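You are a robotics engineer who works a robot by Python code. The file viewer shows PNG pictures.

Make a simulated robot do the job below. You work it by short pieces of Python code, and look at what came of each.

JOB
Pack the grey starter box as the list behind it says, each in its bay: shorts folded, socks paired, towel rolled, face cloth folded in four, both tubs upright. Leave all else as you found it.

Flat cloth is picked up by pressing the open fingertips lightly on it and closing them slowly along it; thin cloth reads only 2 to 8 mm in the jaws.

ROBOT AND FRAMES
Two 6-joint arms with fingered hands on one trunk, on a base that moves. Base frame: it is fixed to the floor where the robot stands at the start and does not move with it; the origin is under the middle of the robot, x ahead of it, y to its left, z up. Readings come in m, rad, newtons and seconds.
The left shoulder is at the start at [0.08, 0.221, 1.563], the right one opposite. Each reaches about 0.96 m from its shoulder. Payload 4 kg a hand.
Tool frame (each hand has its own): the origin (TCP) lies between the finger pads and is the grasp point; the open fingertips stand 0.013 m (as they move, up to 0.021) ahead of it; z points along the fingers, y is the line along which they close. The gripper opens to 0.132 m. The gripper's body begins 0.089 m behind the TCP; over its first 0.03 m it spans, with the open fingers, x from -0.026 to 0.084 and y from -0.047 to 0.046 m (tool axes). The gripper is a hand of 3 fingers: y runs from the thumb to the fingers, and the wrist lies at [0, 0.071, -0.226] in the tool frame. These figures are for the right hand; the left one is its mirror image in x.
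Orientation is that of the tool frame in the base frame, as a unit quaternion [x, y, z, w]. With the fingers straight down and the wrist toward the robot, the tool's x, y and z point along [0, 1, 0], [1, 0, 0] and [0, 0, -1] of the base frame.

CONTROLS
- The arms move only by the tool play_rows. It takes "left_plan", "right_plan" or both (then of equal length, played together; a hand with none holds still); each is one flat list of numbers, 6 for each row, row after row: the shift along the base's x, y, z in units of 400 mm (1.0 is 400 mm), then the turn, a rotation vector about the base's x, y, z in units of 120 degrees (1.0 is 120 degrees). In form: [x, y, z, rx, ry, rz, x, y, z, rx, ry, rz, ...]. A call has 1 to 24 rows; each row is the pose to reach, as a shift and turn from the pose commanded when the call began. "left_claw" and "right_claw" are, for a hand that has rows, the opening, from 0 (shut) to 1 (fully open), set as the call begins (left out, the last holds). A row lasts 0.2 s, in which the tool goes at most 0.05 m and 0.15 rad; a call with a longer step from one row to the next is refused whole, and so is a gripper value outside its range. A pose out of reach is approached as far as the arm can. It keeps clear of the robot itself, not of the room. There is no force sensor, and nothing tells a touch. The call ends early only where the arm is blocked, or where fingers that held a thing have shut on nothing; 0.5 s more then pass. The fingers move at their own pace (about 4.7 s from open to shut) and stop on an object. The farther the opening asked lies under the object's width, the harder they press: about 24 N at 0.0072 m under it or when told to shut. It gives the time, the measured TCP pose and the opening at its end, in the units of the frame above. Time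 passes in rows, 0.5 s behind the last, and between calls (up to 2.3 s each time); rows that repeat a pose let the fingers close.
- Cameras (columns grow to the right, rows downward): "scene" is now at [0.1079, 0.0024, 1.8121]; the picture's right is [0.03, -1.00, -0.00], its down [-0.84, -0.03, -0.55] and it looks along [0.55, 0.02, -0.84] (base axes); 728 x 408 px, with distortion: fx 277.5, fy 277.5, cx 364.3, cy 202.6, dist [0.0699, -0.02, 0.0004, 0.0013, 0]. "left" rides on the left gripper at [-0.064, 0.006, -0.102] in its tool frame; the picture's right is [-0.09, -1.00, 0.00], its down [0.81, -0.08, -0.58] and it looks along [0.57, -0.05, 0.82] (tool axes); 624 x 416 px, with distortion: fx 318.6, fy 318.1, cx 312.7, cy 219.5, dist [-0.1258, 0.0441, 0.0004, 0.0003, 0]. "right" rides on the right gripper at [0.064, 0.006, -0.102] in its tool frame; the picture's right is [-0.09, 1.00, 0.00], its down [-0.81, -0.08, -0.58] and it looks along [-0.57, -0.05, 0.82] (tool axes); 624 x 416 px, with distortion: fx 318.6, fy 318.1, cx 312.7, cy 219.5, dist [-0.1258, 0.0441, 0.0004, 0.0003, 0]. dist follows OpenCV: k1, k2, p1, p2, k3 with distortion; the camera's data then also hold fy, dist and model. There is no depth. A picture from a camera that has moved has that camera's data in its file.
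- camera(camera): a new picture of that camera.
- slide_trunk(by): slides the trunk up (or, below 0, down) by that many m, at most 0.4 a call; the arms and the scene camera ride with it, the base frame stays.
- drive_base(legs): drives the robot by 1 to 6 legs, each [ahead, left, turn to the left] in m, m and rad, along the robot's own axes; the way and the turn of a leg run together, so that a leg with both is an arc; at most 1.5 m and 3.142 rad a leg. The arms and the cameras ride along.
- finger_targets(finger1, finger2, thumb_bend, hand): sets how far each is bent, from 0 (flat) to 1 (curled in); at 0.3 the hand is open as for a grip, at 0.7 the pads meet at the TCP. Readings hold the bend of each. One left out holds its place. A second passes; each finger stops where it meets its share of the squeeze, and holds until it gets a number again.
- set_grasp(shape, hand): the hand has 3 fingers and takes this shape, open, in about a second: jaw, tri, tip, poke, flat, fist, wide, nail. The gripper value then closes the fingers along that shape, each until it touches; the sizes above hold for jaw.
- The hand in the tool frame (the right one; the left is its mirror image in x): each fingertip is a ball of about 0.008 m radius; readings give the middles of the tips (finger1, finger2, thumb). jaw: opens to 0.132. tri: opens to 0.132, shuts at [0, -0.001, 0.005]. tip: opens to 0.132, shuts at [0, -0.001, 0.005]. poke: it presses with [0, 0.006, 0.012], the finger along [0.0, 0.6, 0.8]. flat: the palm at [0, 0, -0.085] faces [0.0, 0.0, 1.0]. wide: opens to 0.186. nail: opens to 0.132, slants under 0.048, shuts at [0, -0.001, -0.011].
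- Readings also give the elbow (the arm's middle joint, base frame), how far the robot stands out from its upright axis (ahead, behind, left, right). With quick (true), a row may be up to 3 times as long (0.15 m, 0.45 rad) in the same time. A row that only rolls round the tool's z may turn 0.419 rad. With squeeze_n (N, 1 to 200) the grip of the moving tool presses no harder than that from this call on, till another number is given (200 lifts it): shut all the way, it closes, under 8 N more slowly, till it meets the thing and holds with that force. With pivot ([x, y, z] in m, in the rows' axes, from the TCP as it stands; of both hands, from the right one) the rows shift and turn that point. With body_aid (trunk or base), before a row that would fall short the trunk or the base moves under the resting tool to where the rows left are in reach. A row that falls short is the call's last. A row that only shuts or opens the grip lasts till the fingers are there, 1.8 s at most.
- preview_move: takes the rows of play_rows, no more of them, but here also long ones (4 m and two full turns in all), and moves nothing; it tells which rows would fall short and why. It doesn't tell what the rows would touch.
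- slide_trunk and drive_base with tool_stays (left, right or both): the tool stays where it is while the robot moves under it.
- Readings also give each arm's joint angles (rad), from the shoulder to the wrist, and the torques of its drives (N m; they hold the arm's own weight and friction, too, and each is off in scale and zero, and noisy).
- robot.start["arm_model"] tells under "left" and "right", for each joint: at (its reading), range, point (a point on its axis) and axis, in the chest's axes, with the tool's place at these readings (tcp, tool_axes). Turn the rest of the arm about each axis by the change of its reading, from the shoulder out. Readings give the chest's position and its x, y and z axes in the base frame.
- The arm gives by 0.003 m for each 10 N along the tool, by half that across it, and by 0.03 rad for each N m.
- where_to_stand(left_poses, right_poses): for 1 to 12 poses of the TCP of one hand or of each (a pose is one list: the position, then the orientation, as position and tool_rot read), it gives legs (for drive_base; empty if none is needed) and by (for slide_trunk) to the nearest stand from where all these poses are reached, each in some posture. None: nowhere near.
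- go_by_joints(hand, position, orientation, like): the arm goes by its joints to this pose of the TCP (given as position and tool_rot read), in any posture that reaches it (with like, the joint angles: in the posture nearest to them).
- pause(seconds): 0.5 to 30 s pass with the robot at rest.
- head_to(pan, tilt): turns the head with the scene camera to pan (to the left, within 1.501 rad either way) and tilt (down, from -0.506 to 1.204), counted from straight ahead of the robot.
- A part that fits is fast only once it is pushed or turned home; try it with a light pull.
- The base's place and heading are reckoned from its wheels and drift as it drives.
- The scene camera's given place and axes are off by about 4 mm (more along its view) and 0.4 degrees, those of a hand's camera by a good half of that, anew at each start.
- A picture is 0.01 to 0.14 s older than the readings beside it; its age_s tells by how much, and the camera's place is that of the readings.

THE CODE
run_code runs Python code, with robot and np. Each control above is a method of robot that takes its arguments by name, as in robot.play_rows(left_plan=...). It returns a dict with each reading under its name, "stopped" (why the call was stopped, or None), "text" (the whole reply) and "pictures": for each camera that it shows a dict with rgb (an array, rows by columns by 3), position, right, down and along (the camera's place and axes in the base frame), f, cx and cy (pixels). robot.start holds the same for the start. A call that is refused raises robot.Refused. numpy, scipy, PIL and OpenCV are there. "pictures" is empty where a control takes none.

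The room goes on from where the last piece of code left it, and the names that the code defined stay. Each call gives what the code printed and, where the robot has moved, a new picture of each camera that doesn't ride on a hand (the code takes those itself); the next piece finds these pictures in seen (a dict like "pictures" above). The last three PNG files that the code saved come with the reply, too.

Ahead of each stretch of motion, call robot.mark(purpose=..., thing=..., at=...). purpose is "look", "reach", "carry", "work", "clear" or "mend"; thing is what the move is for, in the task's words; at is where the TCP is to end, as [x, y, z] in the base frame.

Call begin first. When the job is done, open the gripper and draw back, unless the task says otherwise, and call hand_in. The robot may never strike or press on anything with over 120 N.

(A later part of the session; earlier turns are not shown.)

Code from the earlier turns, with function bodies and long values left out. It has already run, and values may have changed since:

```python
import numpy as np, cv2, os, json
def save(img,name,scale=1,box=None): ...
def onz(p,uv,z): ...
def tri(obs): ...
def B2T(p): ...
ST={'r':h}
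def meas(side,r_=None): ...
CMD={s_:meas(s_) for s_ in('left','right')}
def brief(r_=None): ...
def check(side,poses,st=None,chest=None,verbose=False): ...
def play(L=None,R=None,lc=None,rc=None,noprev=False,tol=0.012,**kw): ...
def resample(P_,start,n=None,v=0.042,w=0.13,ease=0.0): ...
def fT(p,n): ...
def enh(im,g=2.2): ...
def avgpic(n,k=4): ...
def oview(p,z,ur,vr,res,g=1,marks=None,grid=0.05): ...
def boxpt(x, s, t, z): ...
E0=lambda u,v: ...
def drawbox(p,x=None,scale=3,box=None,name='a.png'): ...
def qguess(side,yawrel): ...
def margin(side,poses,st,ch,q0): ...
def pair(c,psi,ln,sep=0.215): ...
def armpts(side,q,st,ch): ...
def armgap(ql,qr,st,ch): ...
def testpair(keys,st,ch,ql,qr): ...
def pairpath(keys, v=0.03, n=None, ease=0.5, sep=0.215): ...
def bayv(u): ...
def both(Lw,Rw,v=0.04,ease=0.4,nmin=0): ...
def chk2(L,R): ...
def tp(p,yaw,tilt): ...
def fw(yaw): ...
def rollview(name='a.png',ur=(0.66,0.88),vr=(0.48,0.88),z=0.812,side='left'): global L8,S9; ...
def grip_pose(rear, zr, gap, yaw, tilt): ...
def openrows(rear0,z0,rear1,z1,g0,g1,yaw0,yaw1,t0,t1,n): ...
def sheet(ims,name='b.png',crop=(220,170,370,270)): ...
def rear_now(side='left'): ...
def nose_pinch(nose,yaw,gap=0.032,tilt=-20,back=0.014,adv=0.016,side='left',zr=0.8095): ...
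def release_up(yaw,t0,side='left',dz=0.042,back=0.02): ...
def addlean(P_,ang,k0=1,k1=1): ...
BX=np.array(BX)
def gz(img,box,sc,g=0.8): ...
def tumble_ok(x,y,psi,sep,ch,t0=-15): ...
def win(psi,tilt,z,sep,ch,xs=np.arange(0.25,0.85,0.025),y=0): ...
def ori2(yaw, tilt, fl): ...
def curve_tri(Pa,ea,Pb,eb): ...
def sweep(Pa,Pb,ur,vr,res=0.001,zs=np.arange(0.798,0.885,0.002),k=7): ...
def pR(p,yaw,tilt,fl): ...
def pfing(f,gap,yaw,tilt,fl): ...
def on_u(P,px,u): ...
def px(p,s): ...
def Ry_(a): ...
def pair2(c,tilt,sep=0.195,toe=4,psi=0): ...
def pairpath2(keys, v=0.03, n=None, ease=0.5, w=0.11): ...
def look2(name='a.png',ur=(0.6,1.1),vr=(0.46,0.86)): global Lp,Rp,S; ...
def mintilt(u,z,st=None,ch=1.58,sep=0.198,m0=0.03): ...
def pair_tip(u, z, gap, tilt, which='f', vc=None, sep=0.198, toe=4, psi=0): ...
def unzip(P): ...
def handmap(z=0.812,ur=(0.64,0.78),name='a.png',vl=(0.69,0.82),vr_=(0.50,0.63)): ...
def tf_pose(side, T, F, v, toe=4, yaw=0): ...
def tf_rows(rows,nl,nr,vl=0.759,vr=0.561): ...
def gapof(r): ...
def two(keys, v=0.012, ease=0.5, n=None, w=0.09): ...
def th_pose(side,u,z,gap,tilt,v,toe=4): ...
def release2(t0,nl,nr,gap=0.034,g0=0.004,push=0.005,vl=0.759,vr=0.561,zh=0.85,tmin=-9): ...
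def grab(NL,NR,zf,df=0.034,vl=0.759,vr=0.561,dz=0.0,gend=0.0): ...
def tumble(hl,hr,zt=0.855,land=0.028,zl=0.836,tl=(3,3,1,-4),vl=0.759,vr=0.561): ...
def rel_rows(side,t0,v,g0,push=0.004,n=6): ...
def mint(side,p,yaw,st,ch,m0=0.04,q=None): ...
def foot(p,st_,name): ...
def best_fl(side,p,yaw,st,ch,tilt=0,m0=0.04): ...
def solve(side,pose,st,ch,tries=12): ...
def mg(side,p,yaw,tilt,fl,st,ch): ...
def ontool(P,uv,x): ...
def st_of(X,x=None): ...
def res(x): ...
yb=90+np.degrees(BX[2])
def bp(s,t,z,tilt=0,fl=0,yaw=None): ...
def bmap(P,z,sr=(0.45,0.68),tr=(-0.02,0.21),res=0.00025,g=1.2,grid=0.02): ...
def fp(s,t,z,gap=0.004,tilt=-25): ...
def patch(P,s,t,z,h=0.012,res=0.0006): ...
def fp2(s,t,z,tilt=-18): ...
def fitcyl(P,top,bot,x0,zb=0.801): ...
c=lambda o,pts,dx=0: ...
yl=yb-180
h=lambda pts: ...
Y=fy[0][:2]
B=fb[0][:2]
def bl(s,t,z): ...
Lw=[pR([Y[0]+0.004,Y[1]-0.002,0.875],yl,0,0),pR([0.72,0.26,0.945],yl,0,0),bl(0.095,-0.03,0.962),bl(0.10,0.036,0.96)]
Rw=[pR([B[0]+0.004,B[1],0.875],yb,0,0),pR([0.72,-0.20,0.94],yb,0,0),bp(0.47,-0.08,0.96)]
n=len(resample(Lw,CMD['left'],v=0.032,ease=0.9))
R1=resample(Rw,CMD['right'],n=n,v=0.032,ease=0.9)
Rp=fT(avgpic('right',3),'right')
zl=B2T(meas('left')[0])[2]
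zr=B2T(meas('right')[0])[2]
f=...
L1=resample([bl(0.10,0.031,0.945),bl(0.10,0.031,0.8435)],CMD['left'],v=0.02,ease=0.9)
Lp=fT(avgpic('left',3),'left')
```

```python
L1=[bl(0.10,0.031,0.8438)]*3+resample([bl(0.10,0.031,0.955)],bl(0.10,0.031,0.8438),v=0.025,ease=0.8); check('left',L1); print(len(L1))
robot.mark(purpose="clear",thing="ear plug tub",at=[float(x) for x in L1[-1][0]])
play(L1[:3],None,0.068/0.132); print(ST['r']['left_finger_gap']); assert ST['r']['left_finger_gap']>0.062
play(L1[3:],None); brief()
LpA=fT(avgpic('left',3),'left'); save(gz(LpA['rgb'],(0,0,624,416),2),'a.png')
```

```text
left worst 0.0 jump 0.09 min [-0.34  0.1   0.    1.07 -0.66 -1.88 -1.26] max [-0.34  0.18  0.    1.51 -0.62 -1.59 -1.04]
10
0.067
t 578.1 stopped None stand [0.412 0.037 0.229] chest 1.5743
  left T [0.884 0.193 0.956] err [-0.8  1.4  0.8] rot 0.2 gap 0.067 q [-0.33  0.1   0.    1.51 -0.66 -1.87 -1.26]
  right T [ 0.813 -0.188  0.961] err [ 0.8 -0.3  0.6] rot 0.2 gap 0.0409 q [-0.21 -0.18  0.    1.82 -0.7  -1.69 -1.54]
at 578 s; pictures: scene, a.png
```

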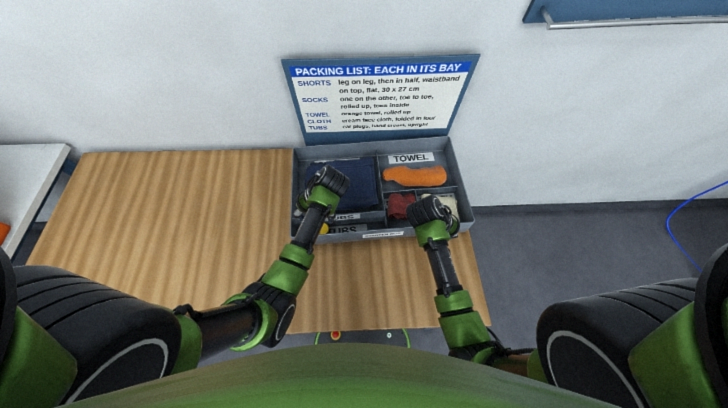

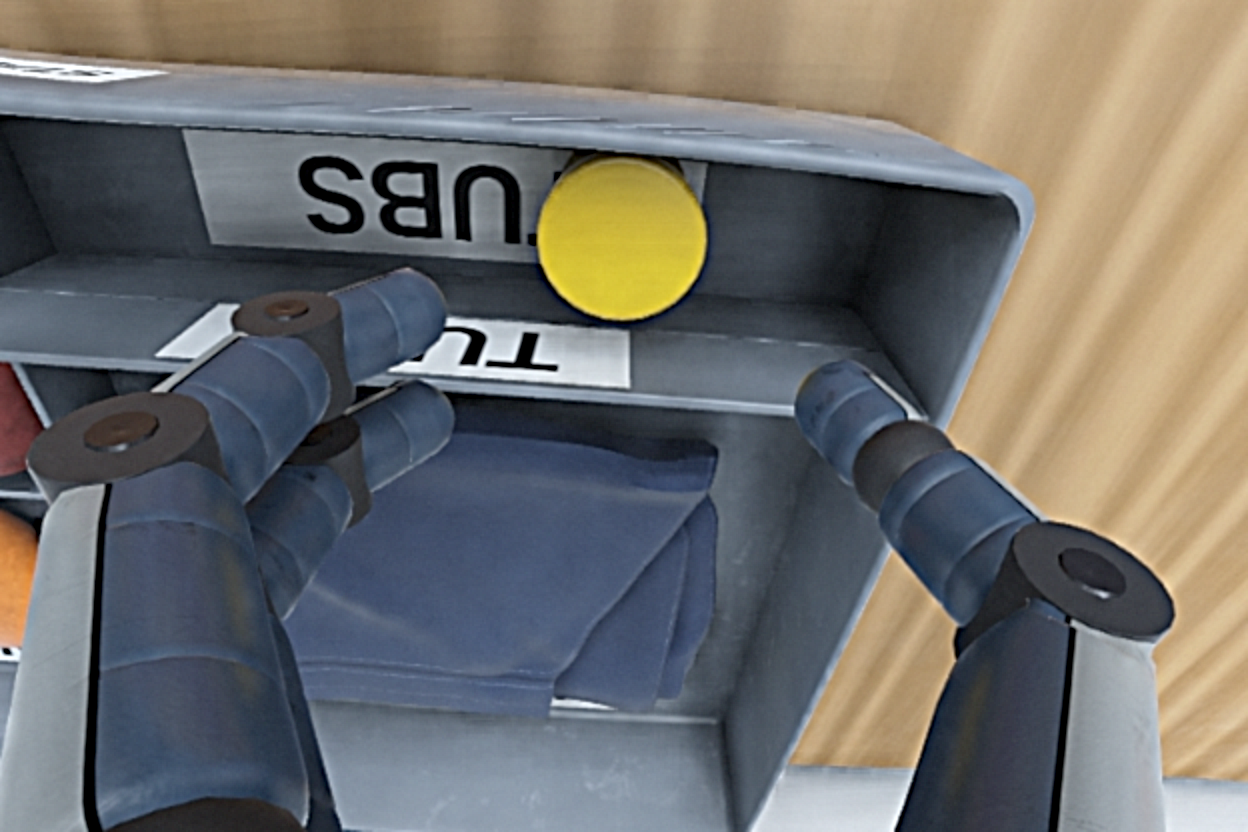

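```python
Lw=[pR([0.84,0.30,0.975],yl,0,0),pR([0.77,0.40,0.985],yl,0,0)]
Rw=[bp(0.36,-0.005,0.963),bp(0.26,0.031,0.96)]
n=max(len(resample(Lw,CMD['left'],v=0.034,ease=0.7)),len(resample(Rw,CMD['right'],v=0.03,ease=0.9)))
L1=resample(Lw,CMD['left'],n=n,v=0.034,ease=0.7); R1=resample(Rw,CMD['right'],n=n,v=0.03,ease=0.9); chk2(L1,R1)
robot.mark(purpose="carry",thing="hand cream tub to the TUBS bay",at=[float(x) for x in bp(0.26,0.031,0.844)[0]])
play(L1,R1); brief()
Rp=fT(avgpic('right',3),'right'); drawbox(Rp,scale=2,name='a.png')
```

```text
left worst 0.0 jump 0.06 min [-0.32 -0.25  0.    1.53 -0.71 -1.88 -1.78] max [ 0.24  0.09  0.    1.96 -0.66 -1.59 -1.27]
right worst 0.0 jump 0.07 min [-0.62 -0.17  0.    1.26 -0.7  -1.89 -1.53] max [-0.22  0.3   0.    1.82 -0.62 -1.71 -1.15]
arm gap 0.118 rows 13
t 581.9 stopped None stand [0.412 0.037 0.229] chest 1.5743
  left T [0.77  0.401 0.986] err [-0.1  1.   1. ] rot 0.3 gap 0.0672 q [ 0.25 -0.24  0.    1.96 -0.69 -1.58 -1.78]
  right T [0.902 0.031 0.961] err [ 0.8 -0.9  0.7] rot 0.3 gap 0.0409 q [-0.61  0.3   0.    1.26 -0.63 -1.88 -1.16]
at 582 s; pictures: scene, a.png
```

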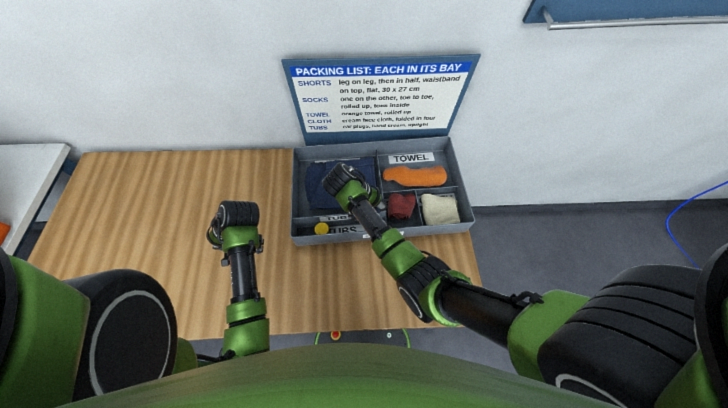

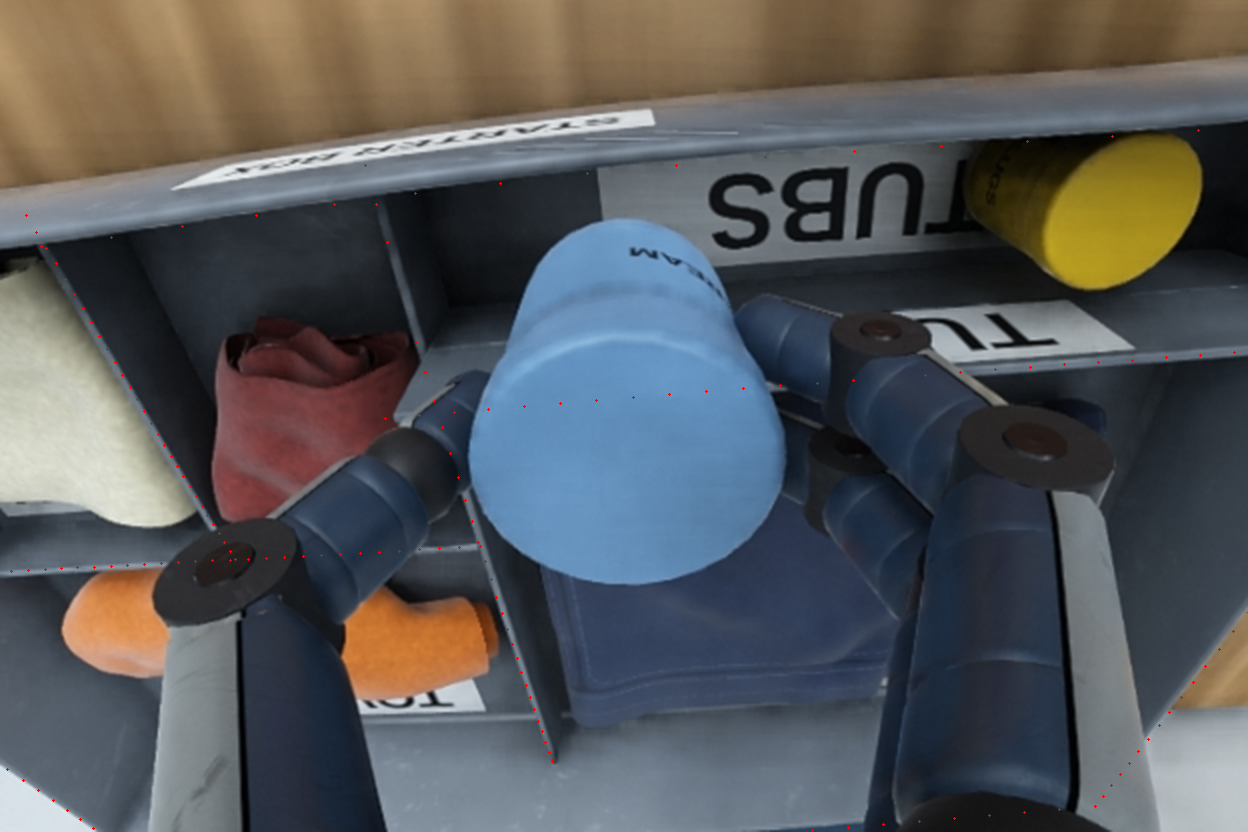

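```python
ts=[]
for nm,uv,z in(('rim in',(500,179),0.8965),('rim in',(680,160),0.8965),('rim in',(855,146),0.8965),('div top',(420,413),0.888),('div top',(1150,352),0.888),('div base',(480,303),0.805),('div base',(850,270),0.805)):
    x=st_of(onz(Rp,np.array(uv)/2-0.5,z)); print(nm,x); ts.append(x[1])
tc=(np.mean(ts[:3])+np.mean(ts[3:]))/2; print(tc,st_of(B2T(meas('right')[0])))
assert abs(tc-0.034)<0.005
tB=tc-0.0008
R1=resample([bp(0.26,tB,0.945),bp(0.26,tB,0.8435)],CMD['right'],v=0.02,ease=0.9); check('right',R1); print(len(R1))
play(None,R1); brief()
Rp=fT(avgpic('right',3),'right'); save(gz(Rp['rgb'],(0,0,624,416),2),'a.png')
```

```text
rim in [ 0.291 -0.001]
rim in [ 0.245 -0.001]
rim in [ 0.201 -0.001]
div top [0.335 0.072]
div top [0.09  0.071]
div base [0.329 0.069]
div base [0.169 0.068]
0.03465833333333333 [0.261 0.032]
right worst 0.0 jump 0.1 min [-0.62  0.3   0.    0.65 -0.62 -1.88 -1.14] max [-0.62  0.46  0.    1.24 -0.59 -1.52 -0.89]
9
t 584.1 stopped None stand [0.412 0.037 0.229] chest 1.5744
  left T [0.77  0.401 0.986] err [-0.1  1.1  0.9] rot 0.3 gap 0.0672 q [ 0.25 -0.24  0.    1.96 -0.69 -1.58 -1.78]
  right T [0.904 0.032 0.845] err [ 0.4 -0.8  1.1] rot 0.2 gap 0.0409 q [-0.61  0.46  0.    0.66 -0.6  -1.51 -0.9 ]
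at 584 s; pictures: scene, a.png
```

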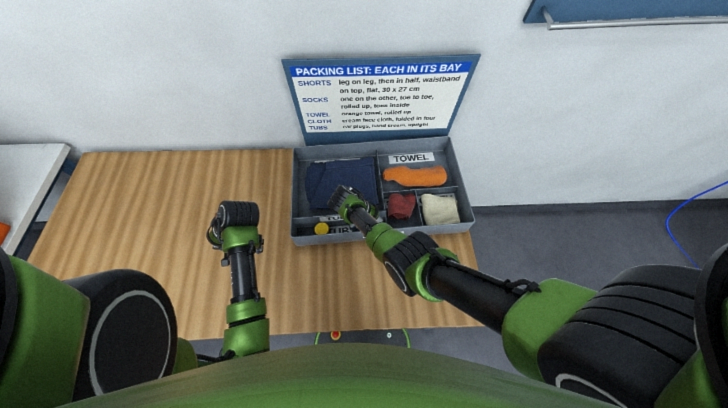

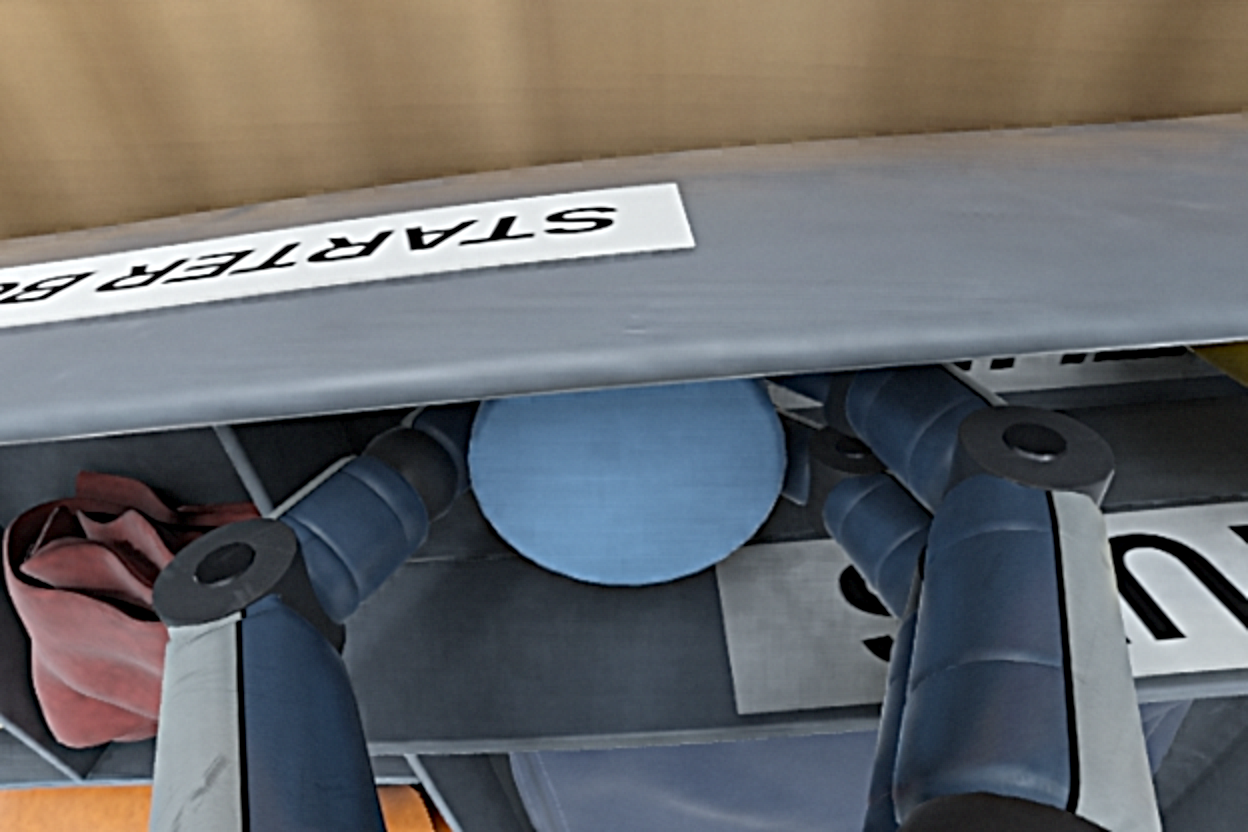

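```python
P0_=bp(0.26,tB,0.8438); R1=[P0_]*3+resample([bp(0.26,tB,0.955)],P0_,v=0.025,ease=0.8); check('right',R1)
robot.mark(purpose="clear",thing="hand cream tub",at=[float(x) for x in R1[-1][0]])
play(None,R1[:3],None,0.068/0.132); print(ST['r']['right_finger_gap']); assert ST['r']['right_finger_gap']>0.062
play(None,R1[3:]); brief()
RpA=fT(avgpic('right',4),'right'); save(gz(RpA['rgb'],(0,0,624,416),2),'a.png')
```

```text
right worst 0.0 jump 0.12 min [-0.62  0.31  0.    0.65 -0.62 -1.88 -1.14] max [-0.62  0.46  0.    1.23 -0.59 -1.52 -0.89]
0.0672
t 587.6 stopped None stand [0.412 0.037 0.229] chest 1.5743
  left T [0.77  0.401 0.986] err [-0.2  1.1  1. ] rot 0.3 gap 0.0672 q [ 0.25 -0.24  0.    1.96 -0.69 -1.58 -1.78]
  right T [0.904 0.032 0.956] err [ 0.2 -0.7  1.3] rot 0.3 gap 0.0674 q [-0.61  0.31  0.    1.24 -0.62 -1.87 -1.15]
at 588 s; pictures: scene, a.png
```

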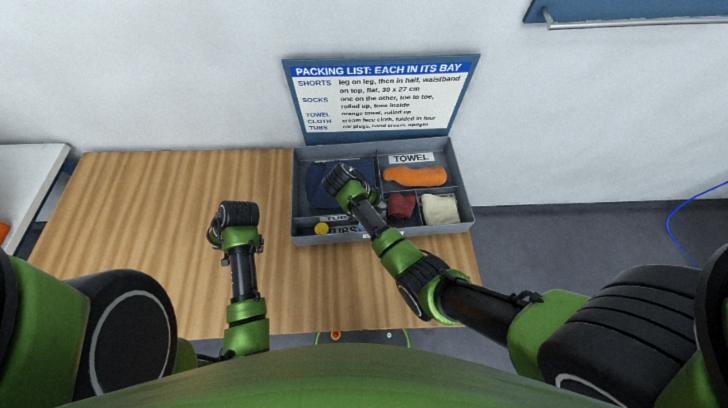

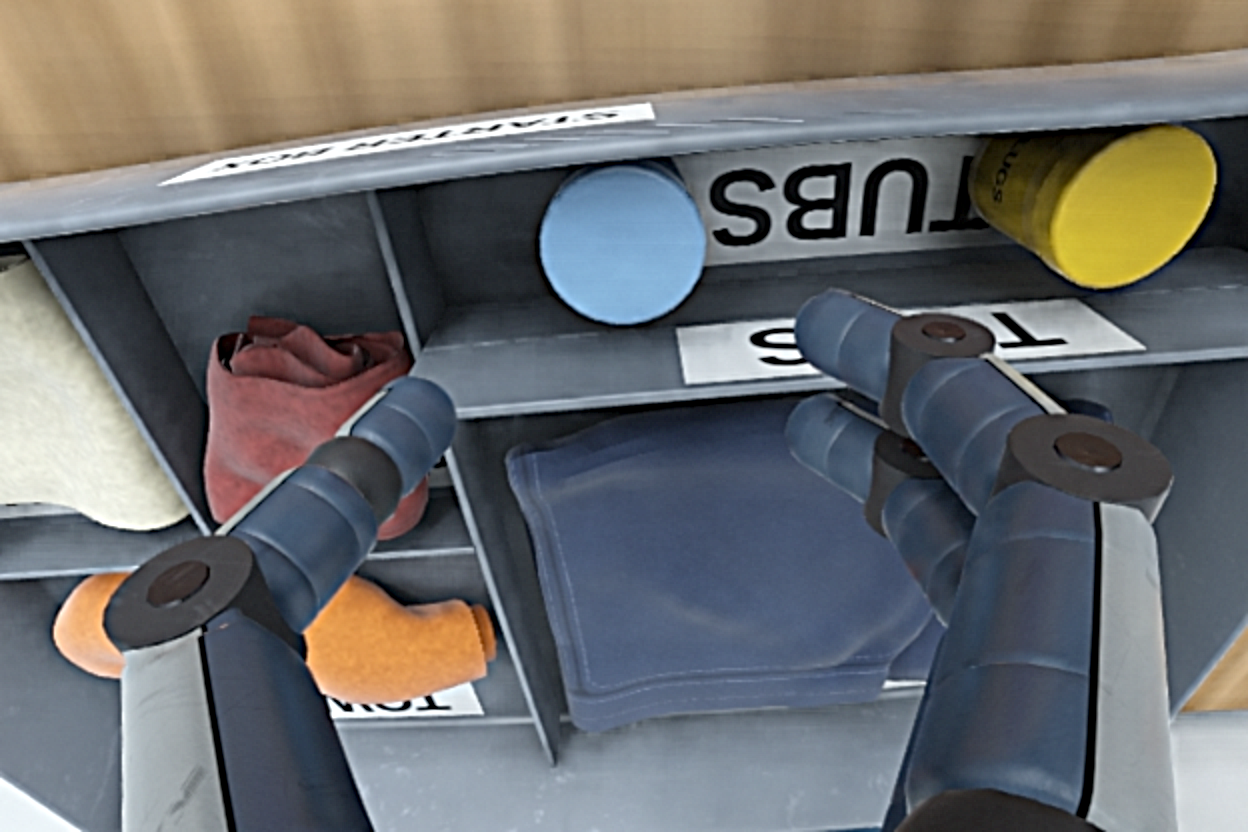

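```python
a=bmap(LpA,0.822,(0.0,0.36),(0.07,0.42),0.0006,1.3,0.05); b=bmap(RpA,0.822,(0.0,0.36),(0.07,0.42),0.0006,1.3,0.05)
save(np.hstack([a,b]),'a.png')
for nm,a_,b_ in(('waistband left corner',(549,716),(879,700)),('band seam left',(556,678),(890,664)),('front-left corner',(716,448),(1108,408))):
    X,e=tri([(LpA,np.array(a_)/2-.5),(RpA,np.array(b_)/2-.5)]); print(nm,st_of(X),round(X[2],3),e)
S=fT(avgpic('scene',8),'scene')
for t in (0.15,0.18,0.22,0.26,0.3,0.34):
    row=[]
    for s in (0.14,0.17,0.2,0.23):
        zs=np.arange(0.805,0.87,0.001); c=[(patch(LpA,s,t,z,h=0.02,res=0.001)*patch(RpA,s,t,z,h=0.02,res=0.001)).mean() for z in zs]; k=int(np.argmax(c)); row.append('%.3f(%.1f)'%(zs[k],c[k]))
    print(t,' '.join(row))
```

```text
waistband left corner [0.122 0.361] 0.825 [array([-0.1,  1.2]), array([-0.2, -1.2])]
band seam left [0.118 0.327] 0.819 [array([-0.2,  2.2]), array([-0.4, -2.1])]
front-left corner [0.051 0.13 ] 0.83 [array([-0.2,  3. ]), array([-0.2, -2.9])]
0.15 0.822(0.0) 0.824(0.2) 0.854(0.2) 0.855(0.2)
0.18 0.838(0.1) 0.853(0.2) 0.858(0.2) 0.805(0.2)
0.22 0.821(0.1) 0.824(0.2) 0.809(0.3) 0.830(0.3)
0.26 0.829(0.5) 0.841(0.4) 0.818(0.5) 0.811(0.8)
0.3 0.824(0.3) 0.818(0.3) 0.811(0.5) 0.808(0.8)
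0.34 0.860(0.4) 0.861(0.5) 0.854(0.7) 0.853(0.7)
at 588 s; pictures: a.png
```

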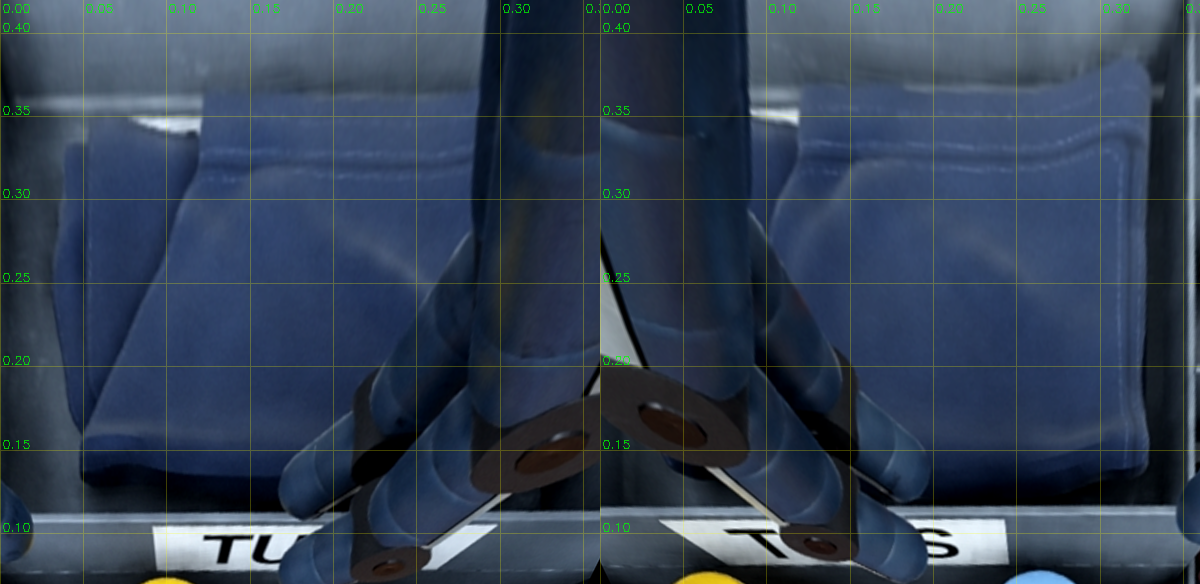

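```python
Rw=[bp(0.34,-0.01,0.975),pR([0.75,-0.24,0.99],yb,0,0)]
n=len(resample(Rw,CMD['right'],v=0.034,ease=0.8))
R1=resample(Rw,CMD['right'],n=n,v=0.034,ease=0.8); L1=resample([pR([0.735,0.40,0.99],yl,0,0)],CMD['left'],n=n,v=0.034,ease=0.8); chk2(L1,R1)
robot.mark(purpose="clear",thing="packed starter box",at=[float(x) for x in R1[-1][0]])
play(L1,R1,1.0,1.0); brief()
S=fT(avgpic('scene',12),'scene'); Rp=fT(avgpic('right',3),'right')
save(gz(enh(S['rgb'],1.25),(280,125,490,255),6),'a.png'); save(bmap(S,0.82,(-0.03,0.69),(-0.05,0.43),0.0006,1.3,0.05),'b.png'); save(gz(S['rgb'],(275,48,490,145),6),'c.png')
```

```text
left worst 0.0 jump 0.01 min [ 0.25 -0.34  0.    1.96 -0.69 -1.59 -1.8 ] max [ 0.28 -0.25  0.    2.04 -0.69 -1.56 -1.78]
right worst 0.0 jump 0.09 min [-0.61 -0.37  0.    1.27 -0.71 -1.91 -1.69] max [-0.05  0.29  0.    2.06 -0.63 -1.64 -1.16]
arm gap 0.139 rows 14
t 591.6 stopped None stand [0.412 0.037 0.229] chest 1.5743
  left T [0.734 0.401 0.991] err [-0.7  0.9  1.1] rot 0.3 gap 0.1321 q [ 0.28 -0.33  0.    2.04 -0.68 -1.56 -1.8 ]
  right T [ 0.75  -0.24   0.991] err [ 0.5 -0.4  0.8] rot 0.3 gap 0.1321 q [-0.04 -0.36  0.    2.06 -0.7  -1.63 -1.69]
at 592 s; pictures: scene, a.png, b.png, c.png
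```

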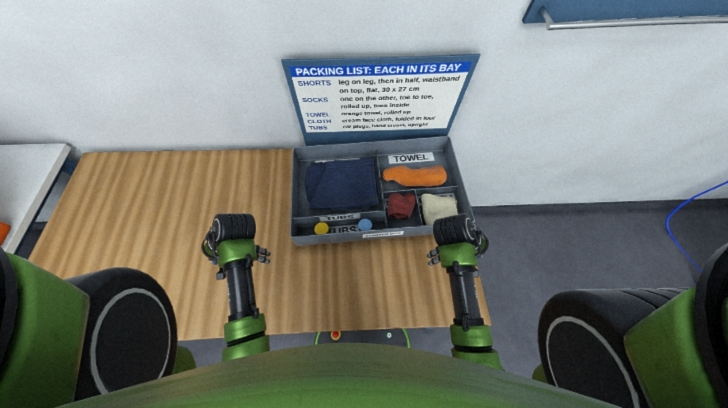

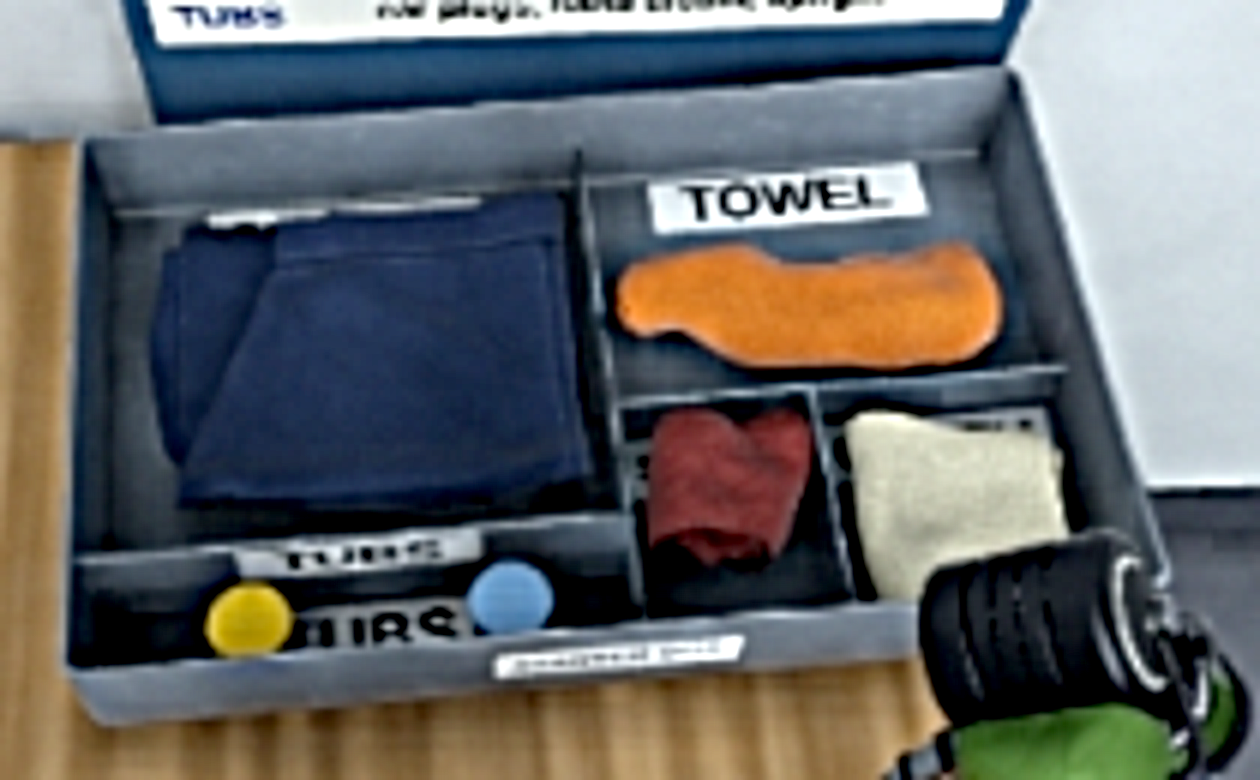

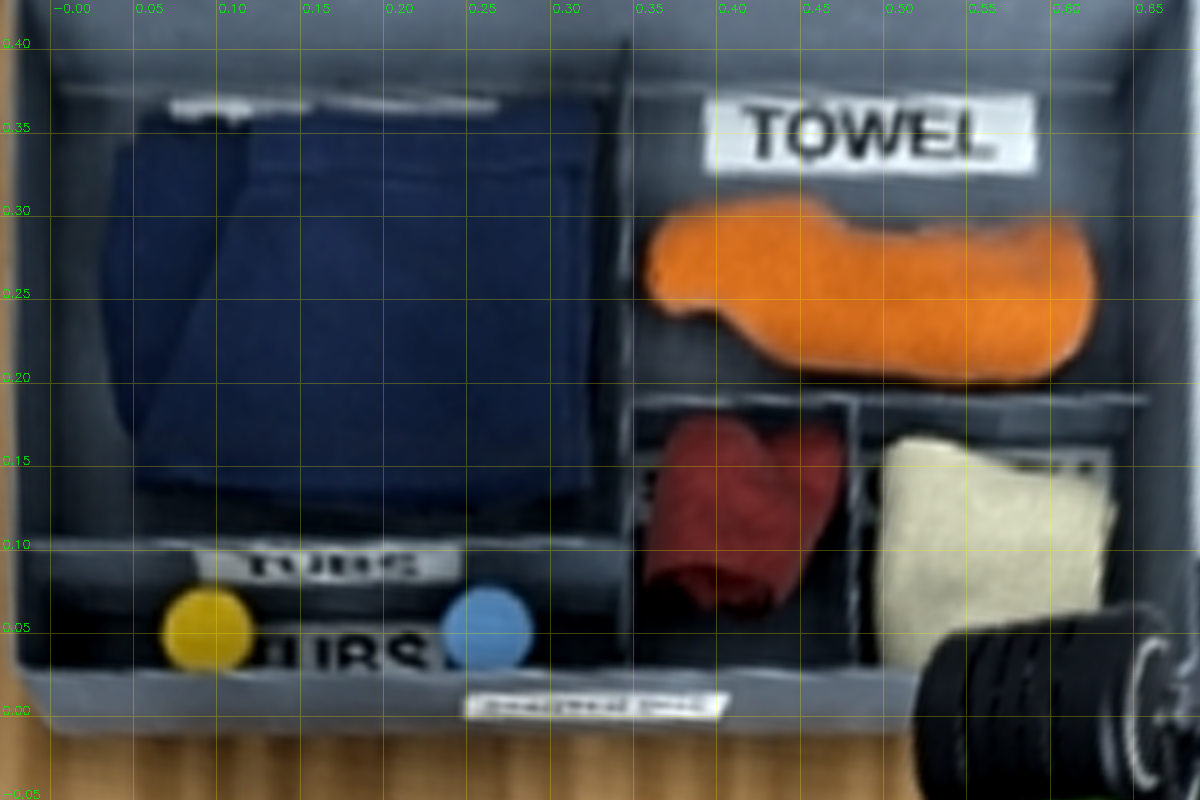

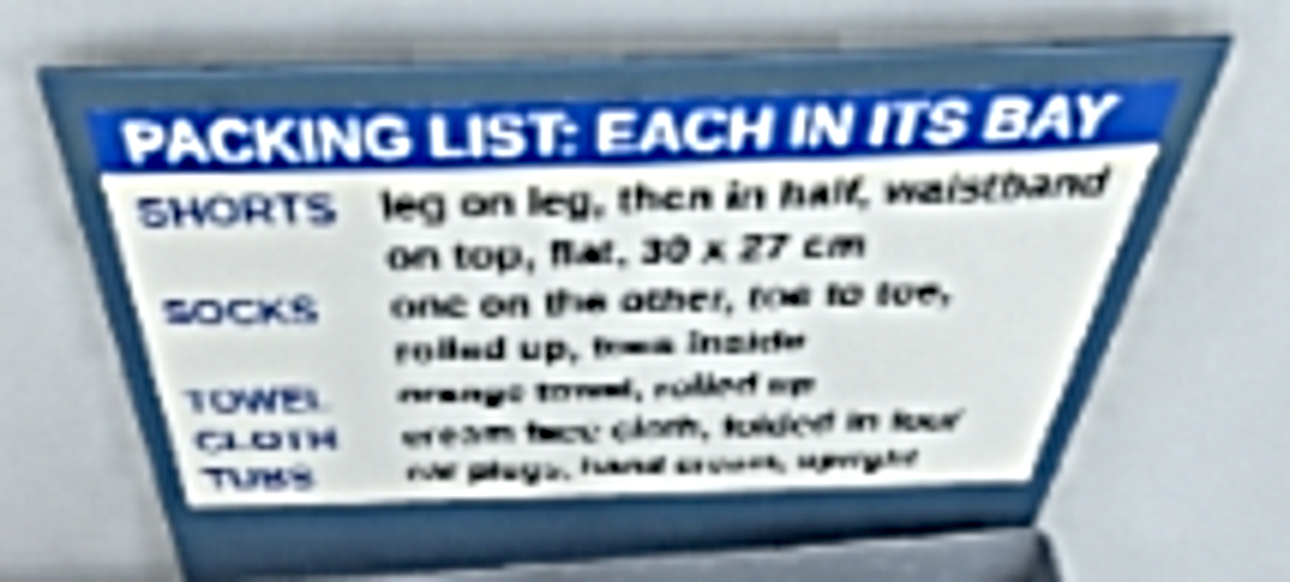

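```python
save(oview(S,0.80,(0.45,1.4),(-0.5,1.3),0.0015,1.1,grid=0.1),'a.png')
def edge_y(P,x,y0,y1):
    col=P['rgb'][y0:y1,x-2:x+3].astype(float).mean(1); g=col[:,0]-col[:,2]; d=np.diff(g); k=int(np.argmin(d)); w=np.maximum(-d[k-1:k+2],0); return y0+k+0.5+(w[2]-w[0])/w.sum()
pts=np.array([onz(S,np.array([x,edge_y(S,x,318,343)]),0.80) for x in (200,210,290,300,340,380,420)])
k=np.polyfit(pts[:,1],pts[:,0],1); print(np.round(pts,3),'table edge angle',np.degrees(-np.arctan(k[0])),'box',np.degrees(BX[2]),'box corner from the edge',BX[0]-np.polyval(k,BX[1]))
```

```text
[[ 0.533  0.553  0.8  ]
 [ 0.533  0.522  0.8  ]
 [ 0.546  0.271  0.8  ]
 [ 0.548  0.239  0.8  ]
 [ 0.534  0.108  0.8  ]
 [ 0.561 -0.022  0.8  ]
 [ 0.567 -0.154  0.8  ]] table edge angle 2.550862749545884 box 5.7759750338082 box corner from the edge 0.3014459345598831
at 592 s; pictures: a.png
```

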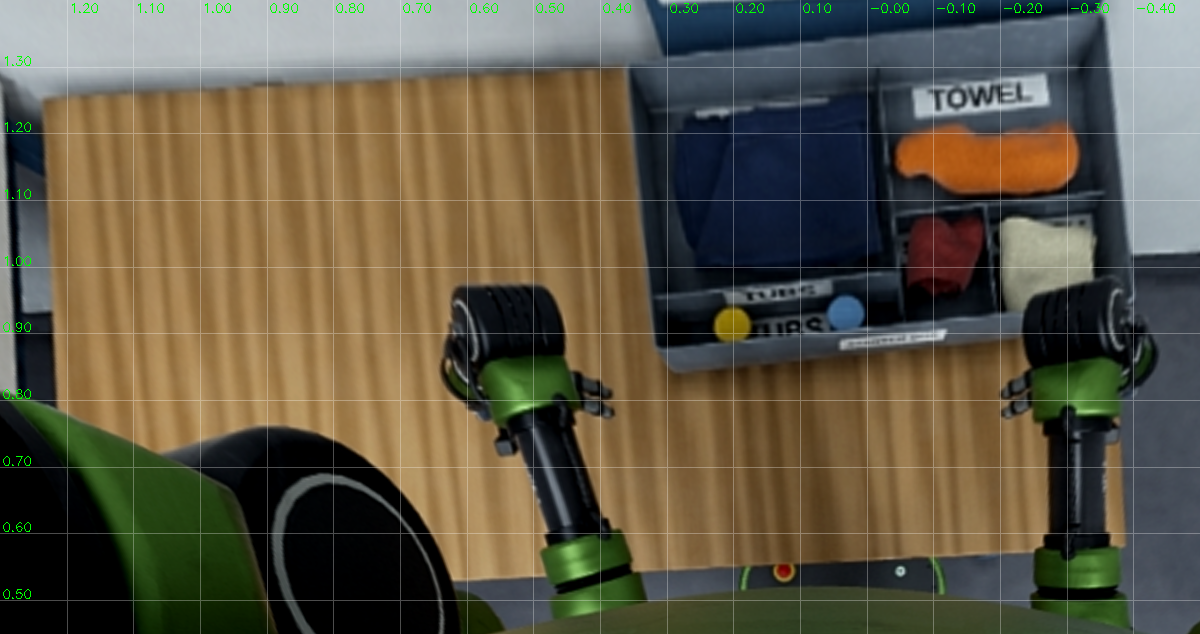

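Request:
hand_in()

```text
Handed in.
```

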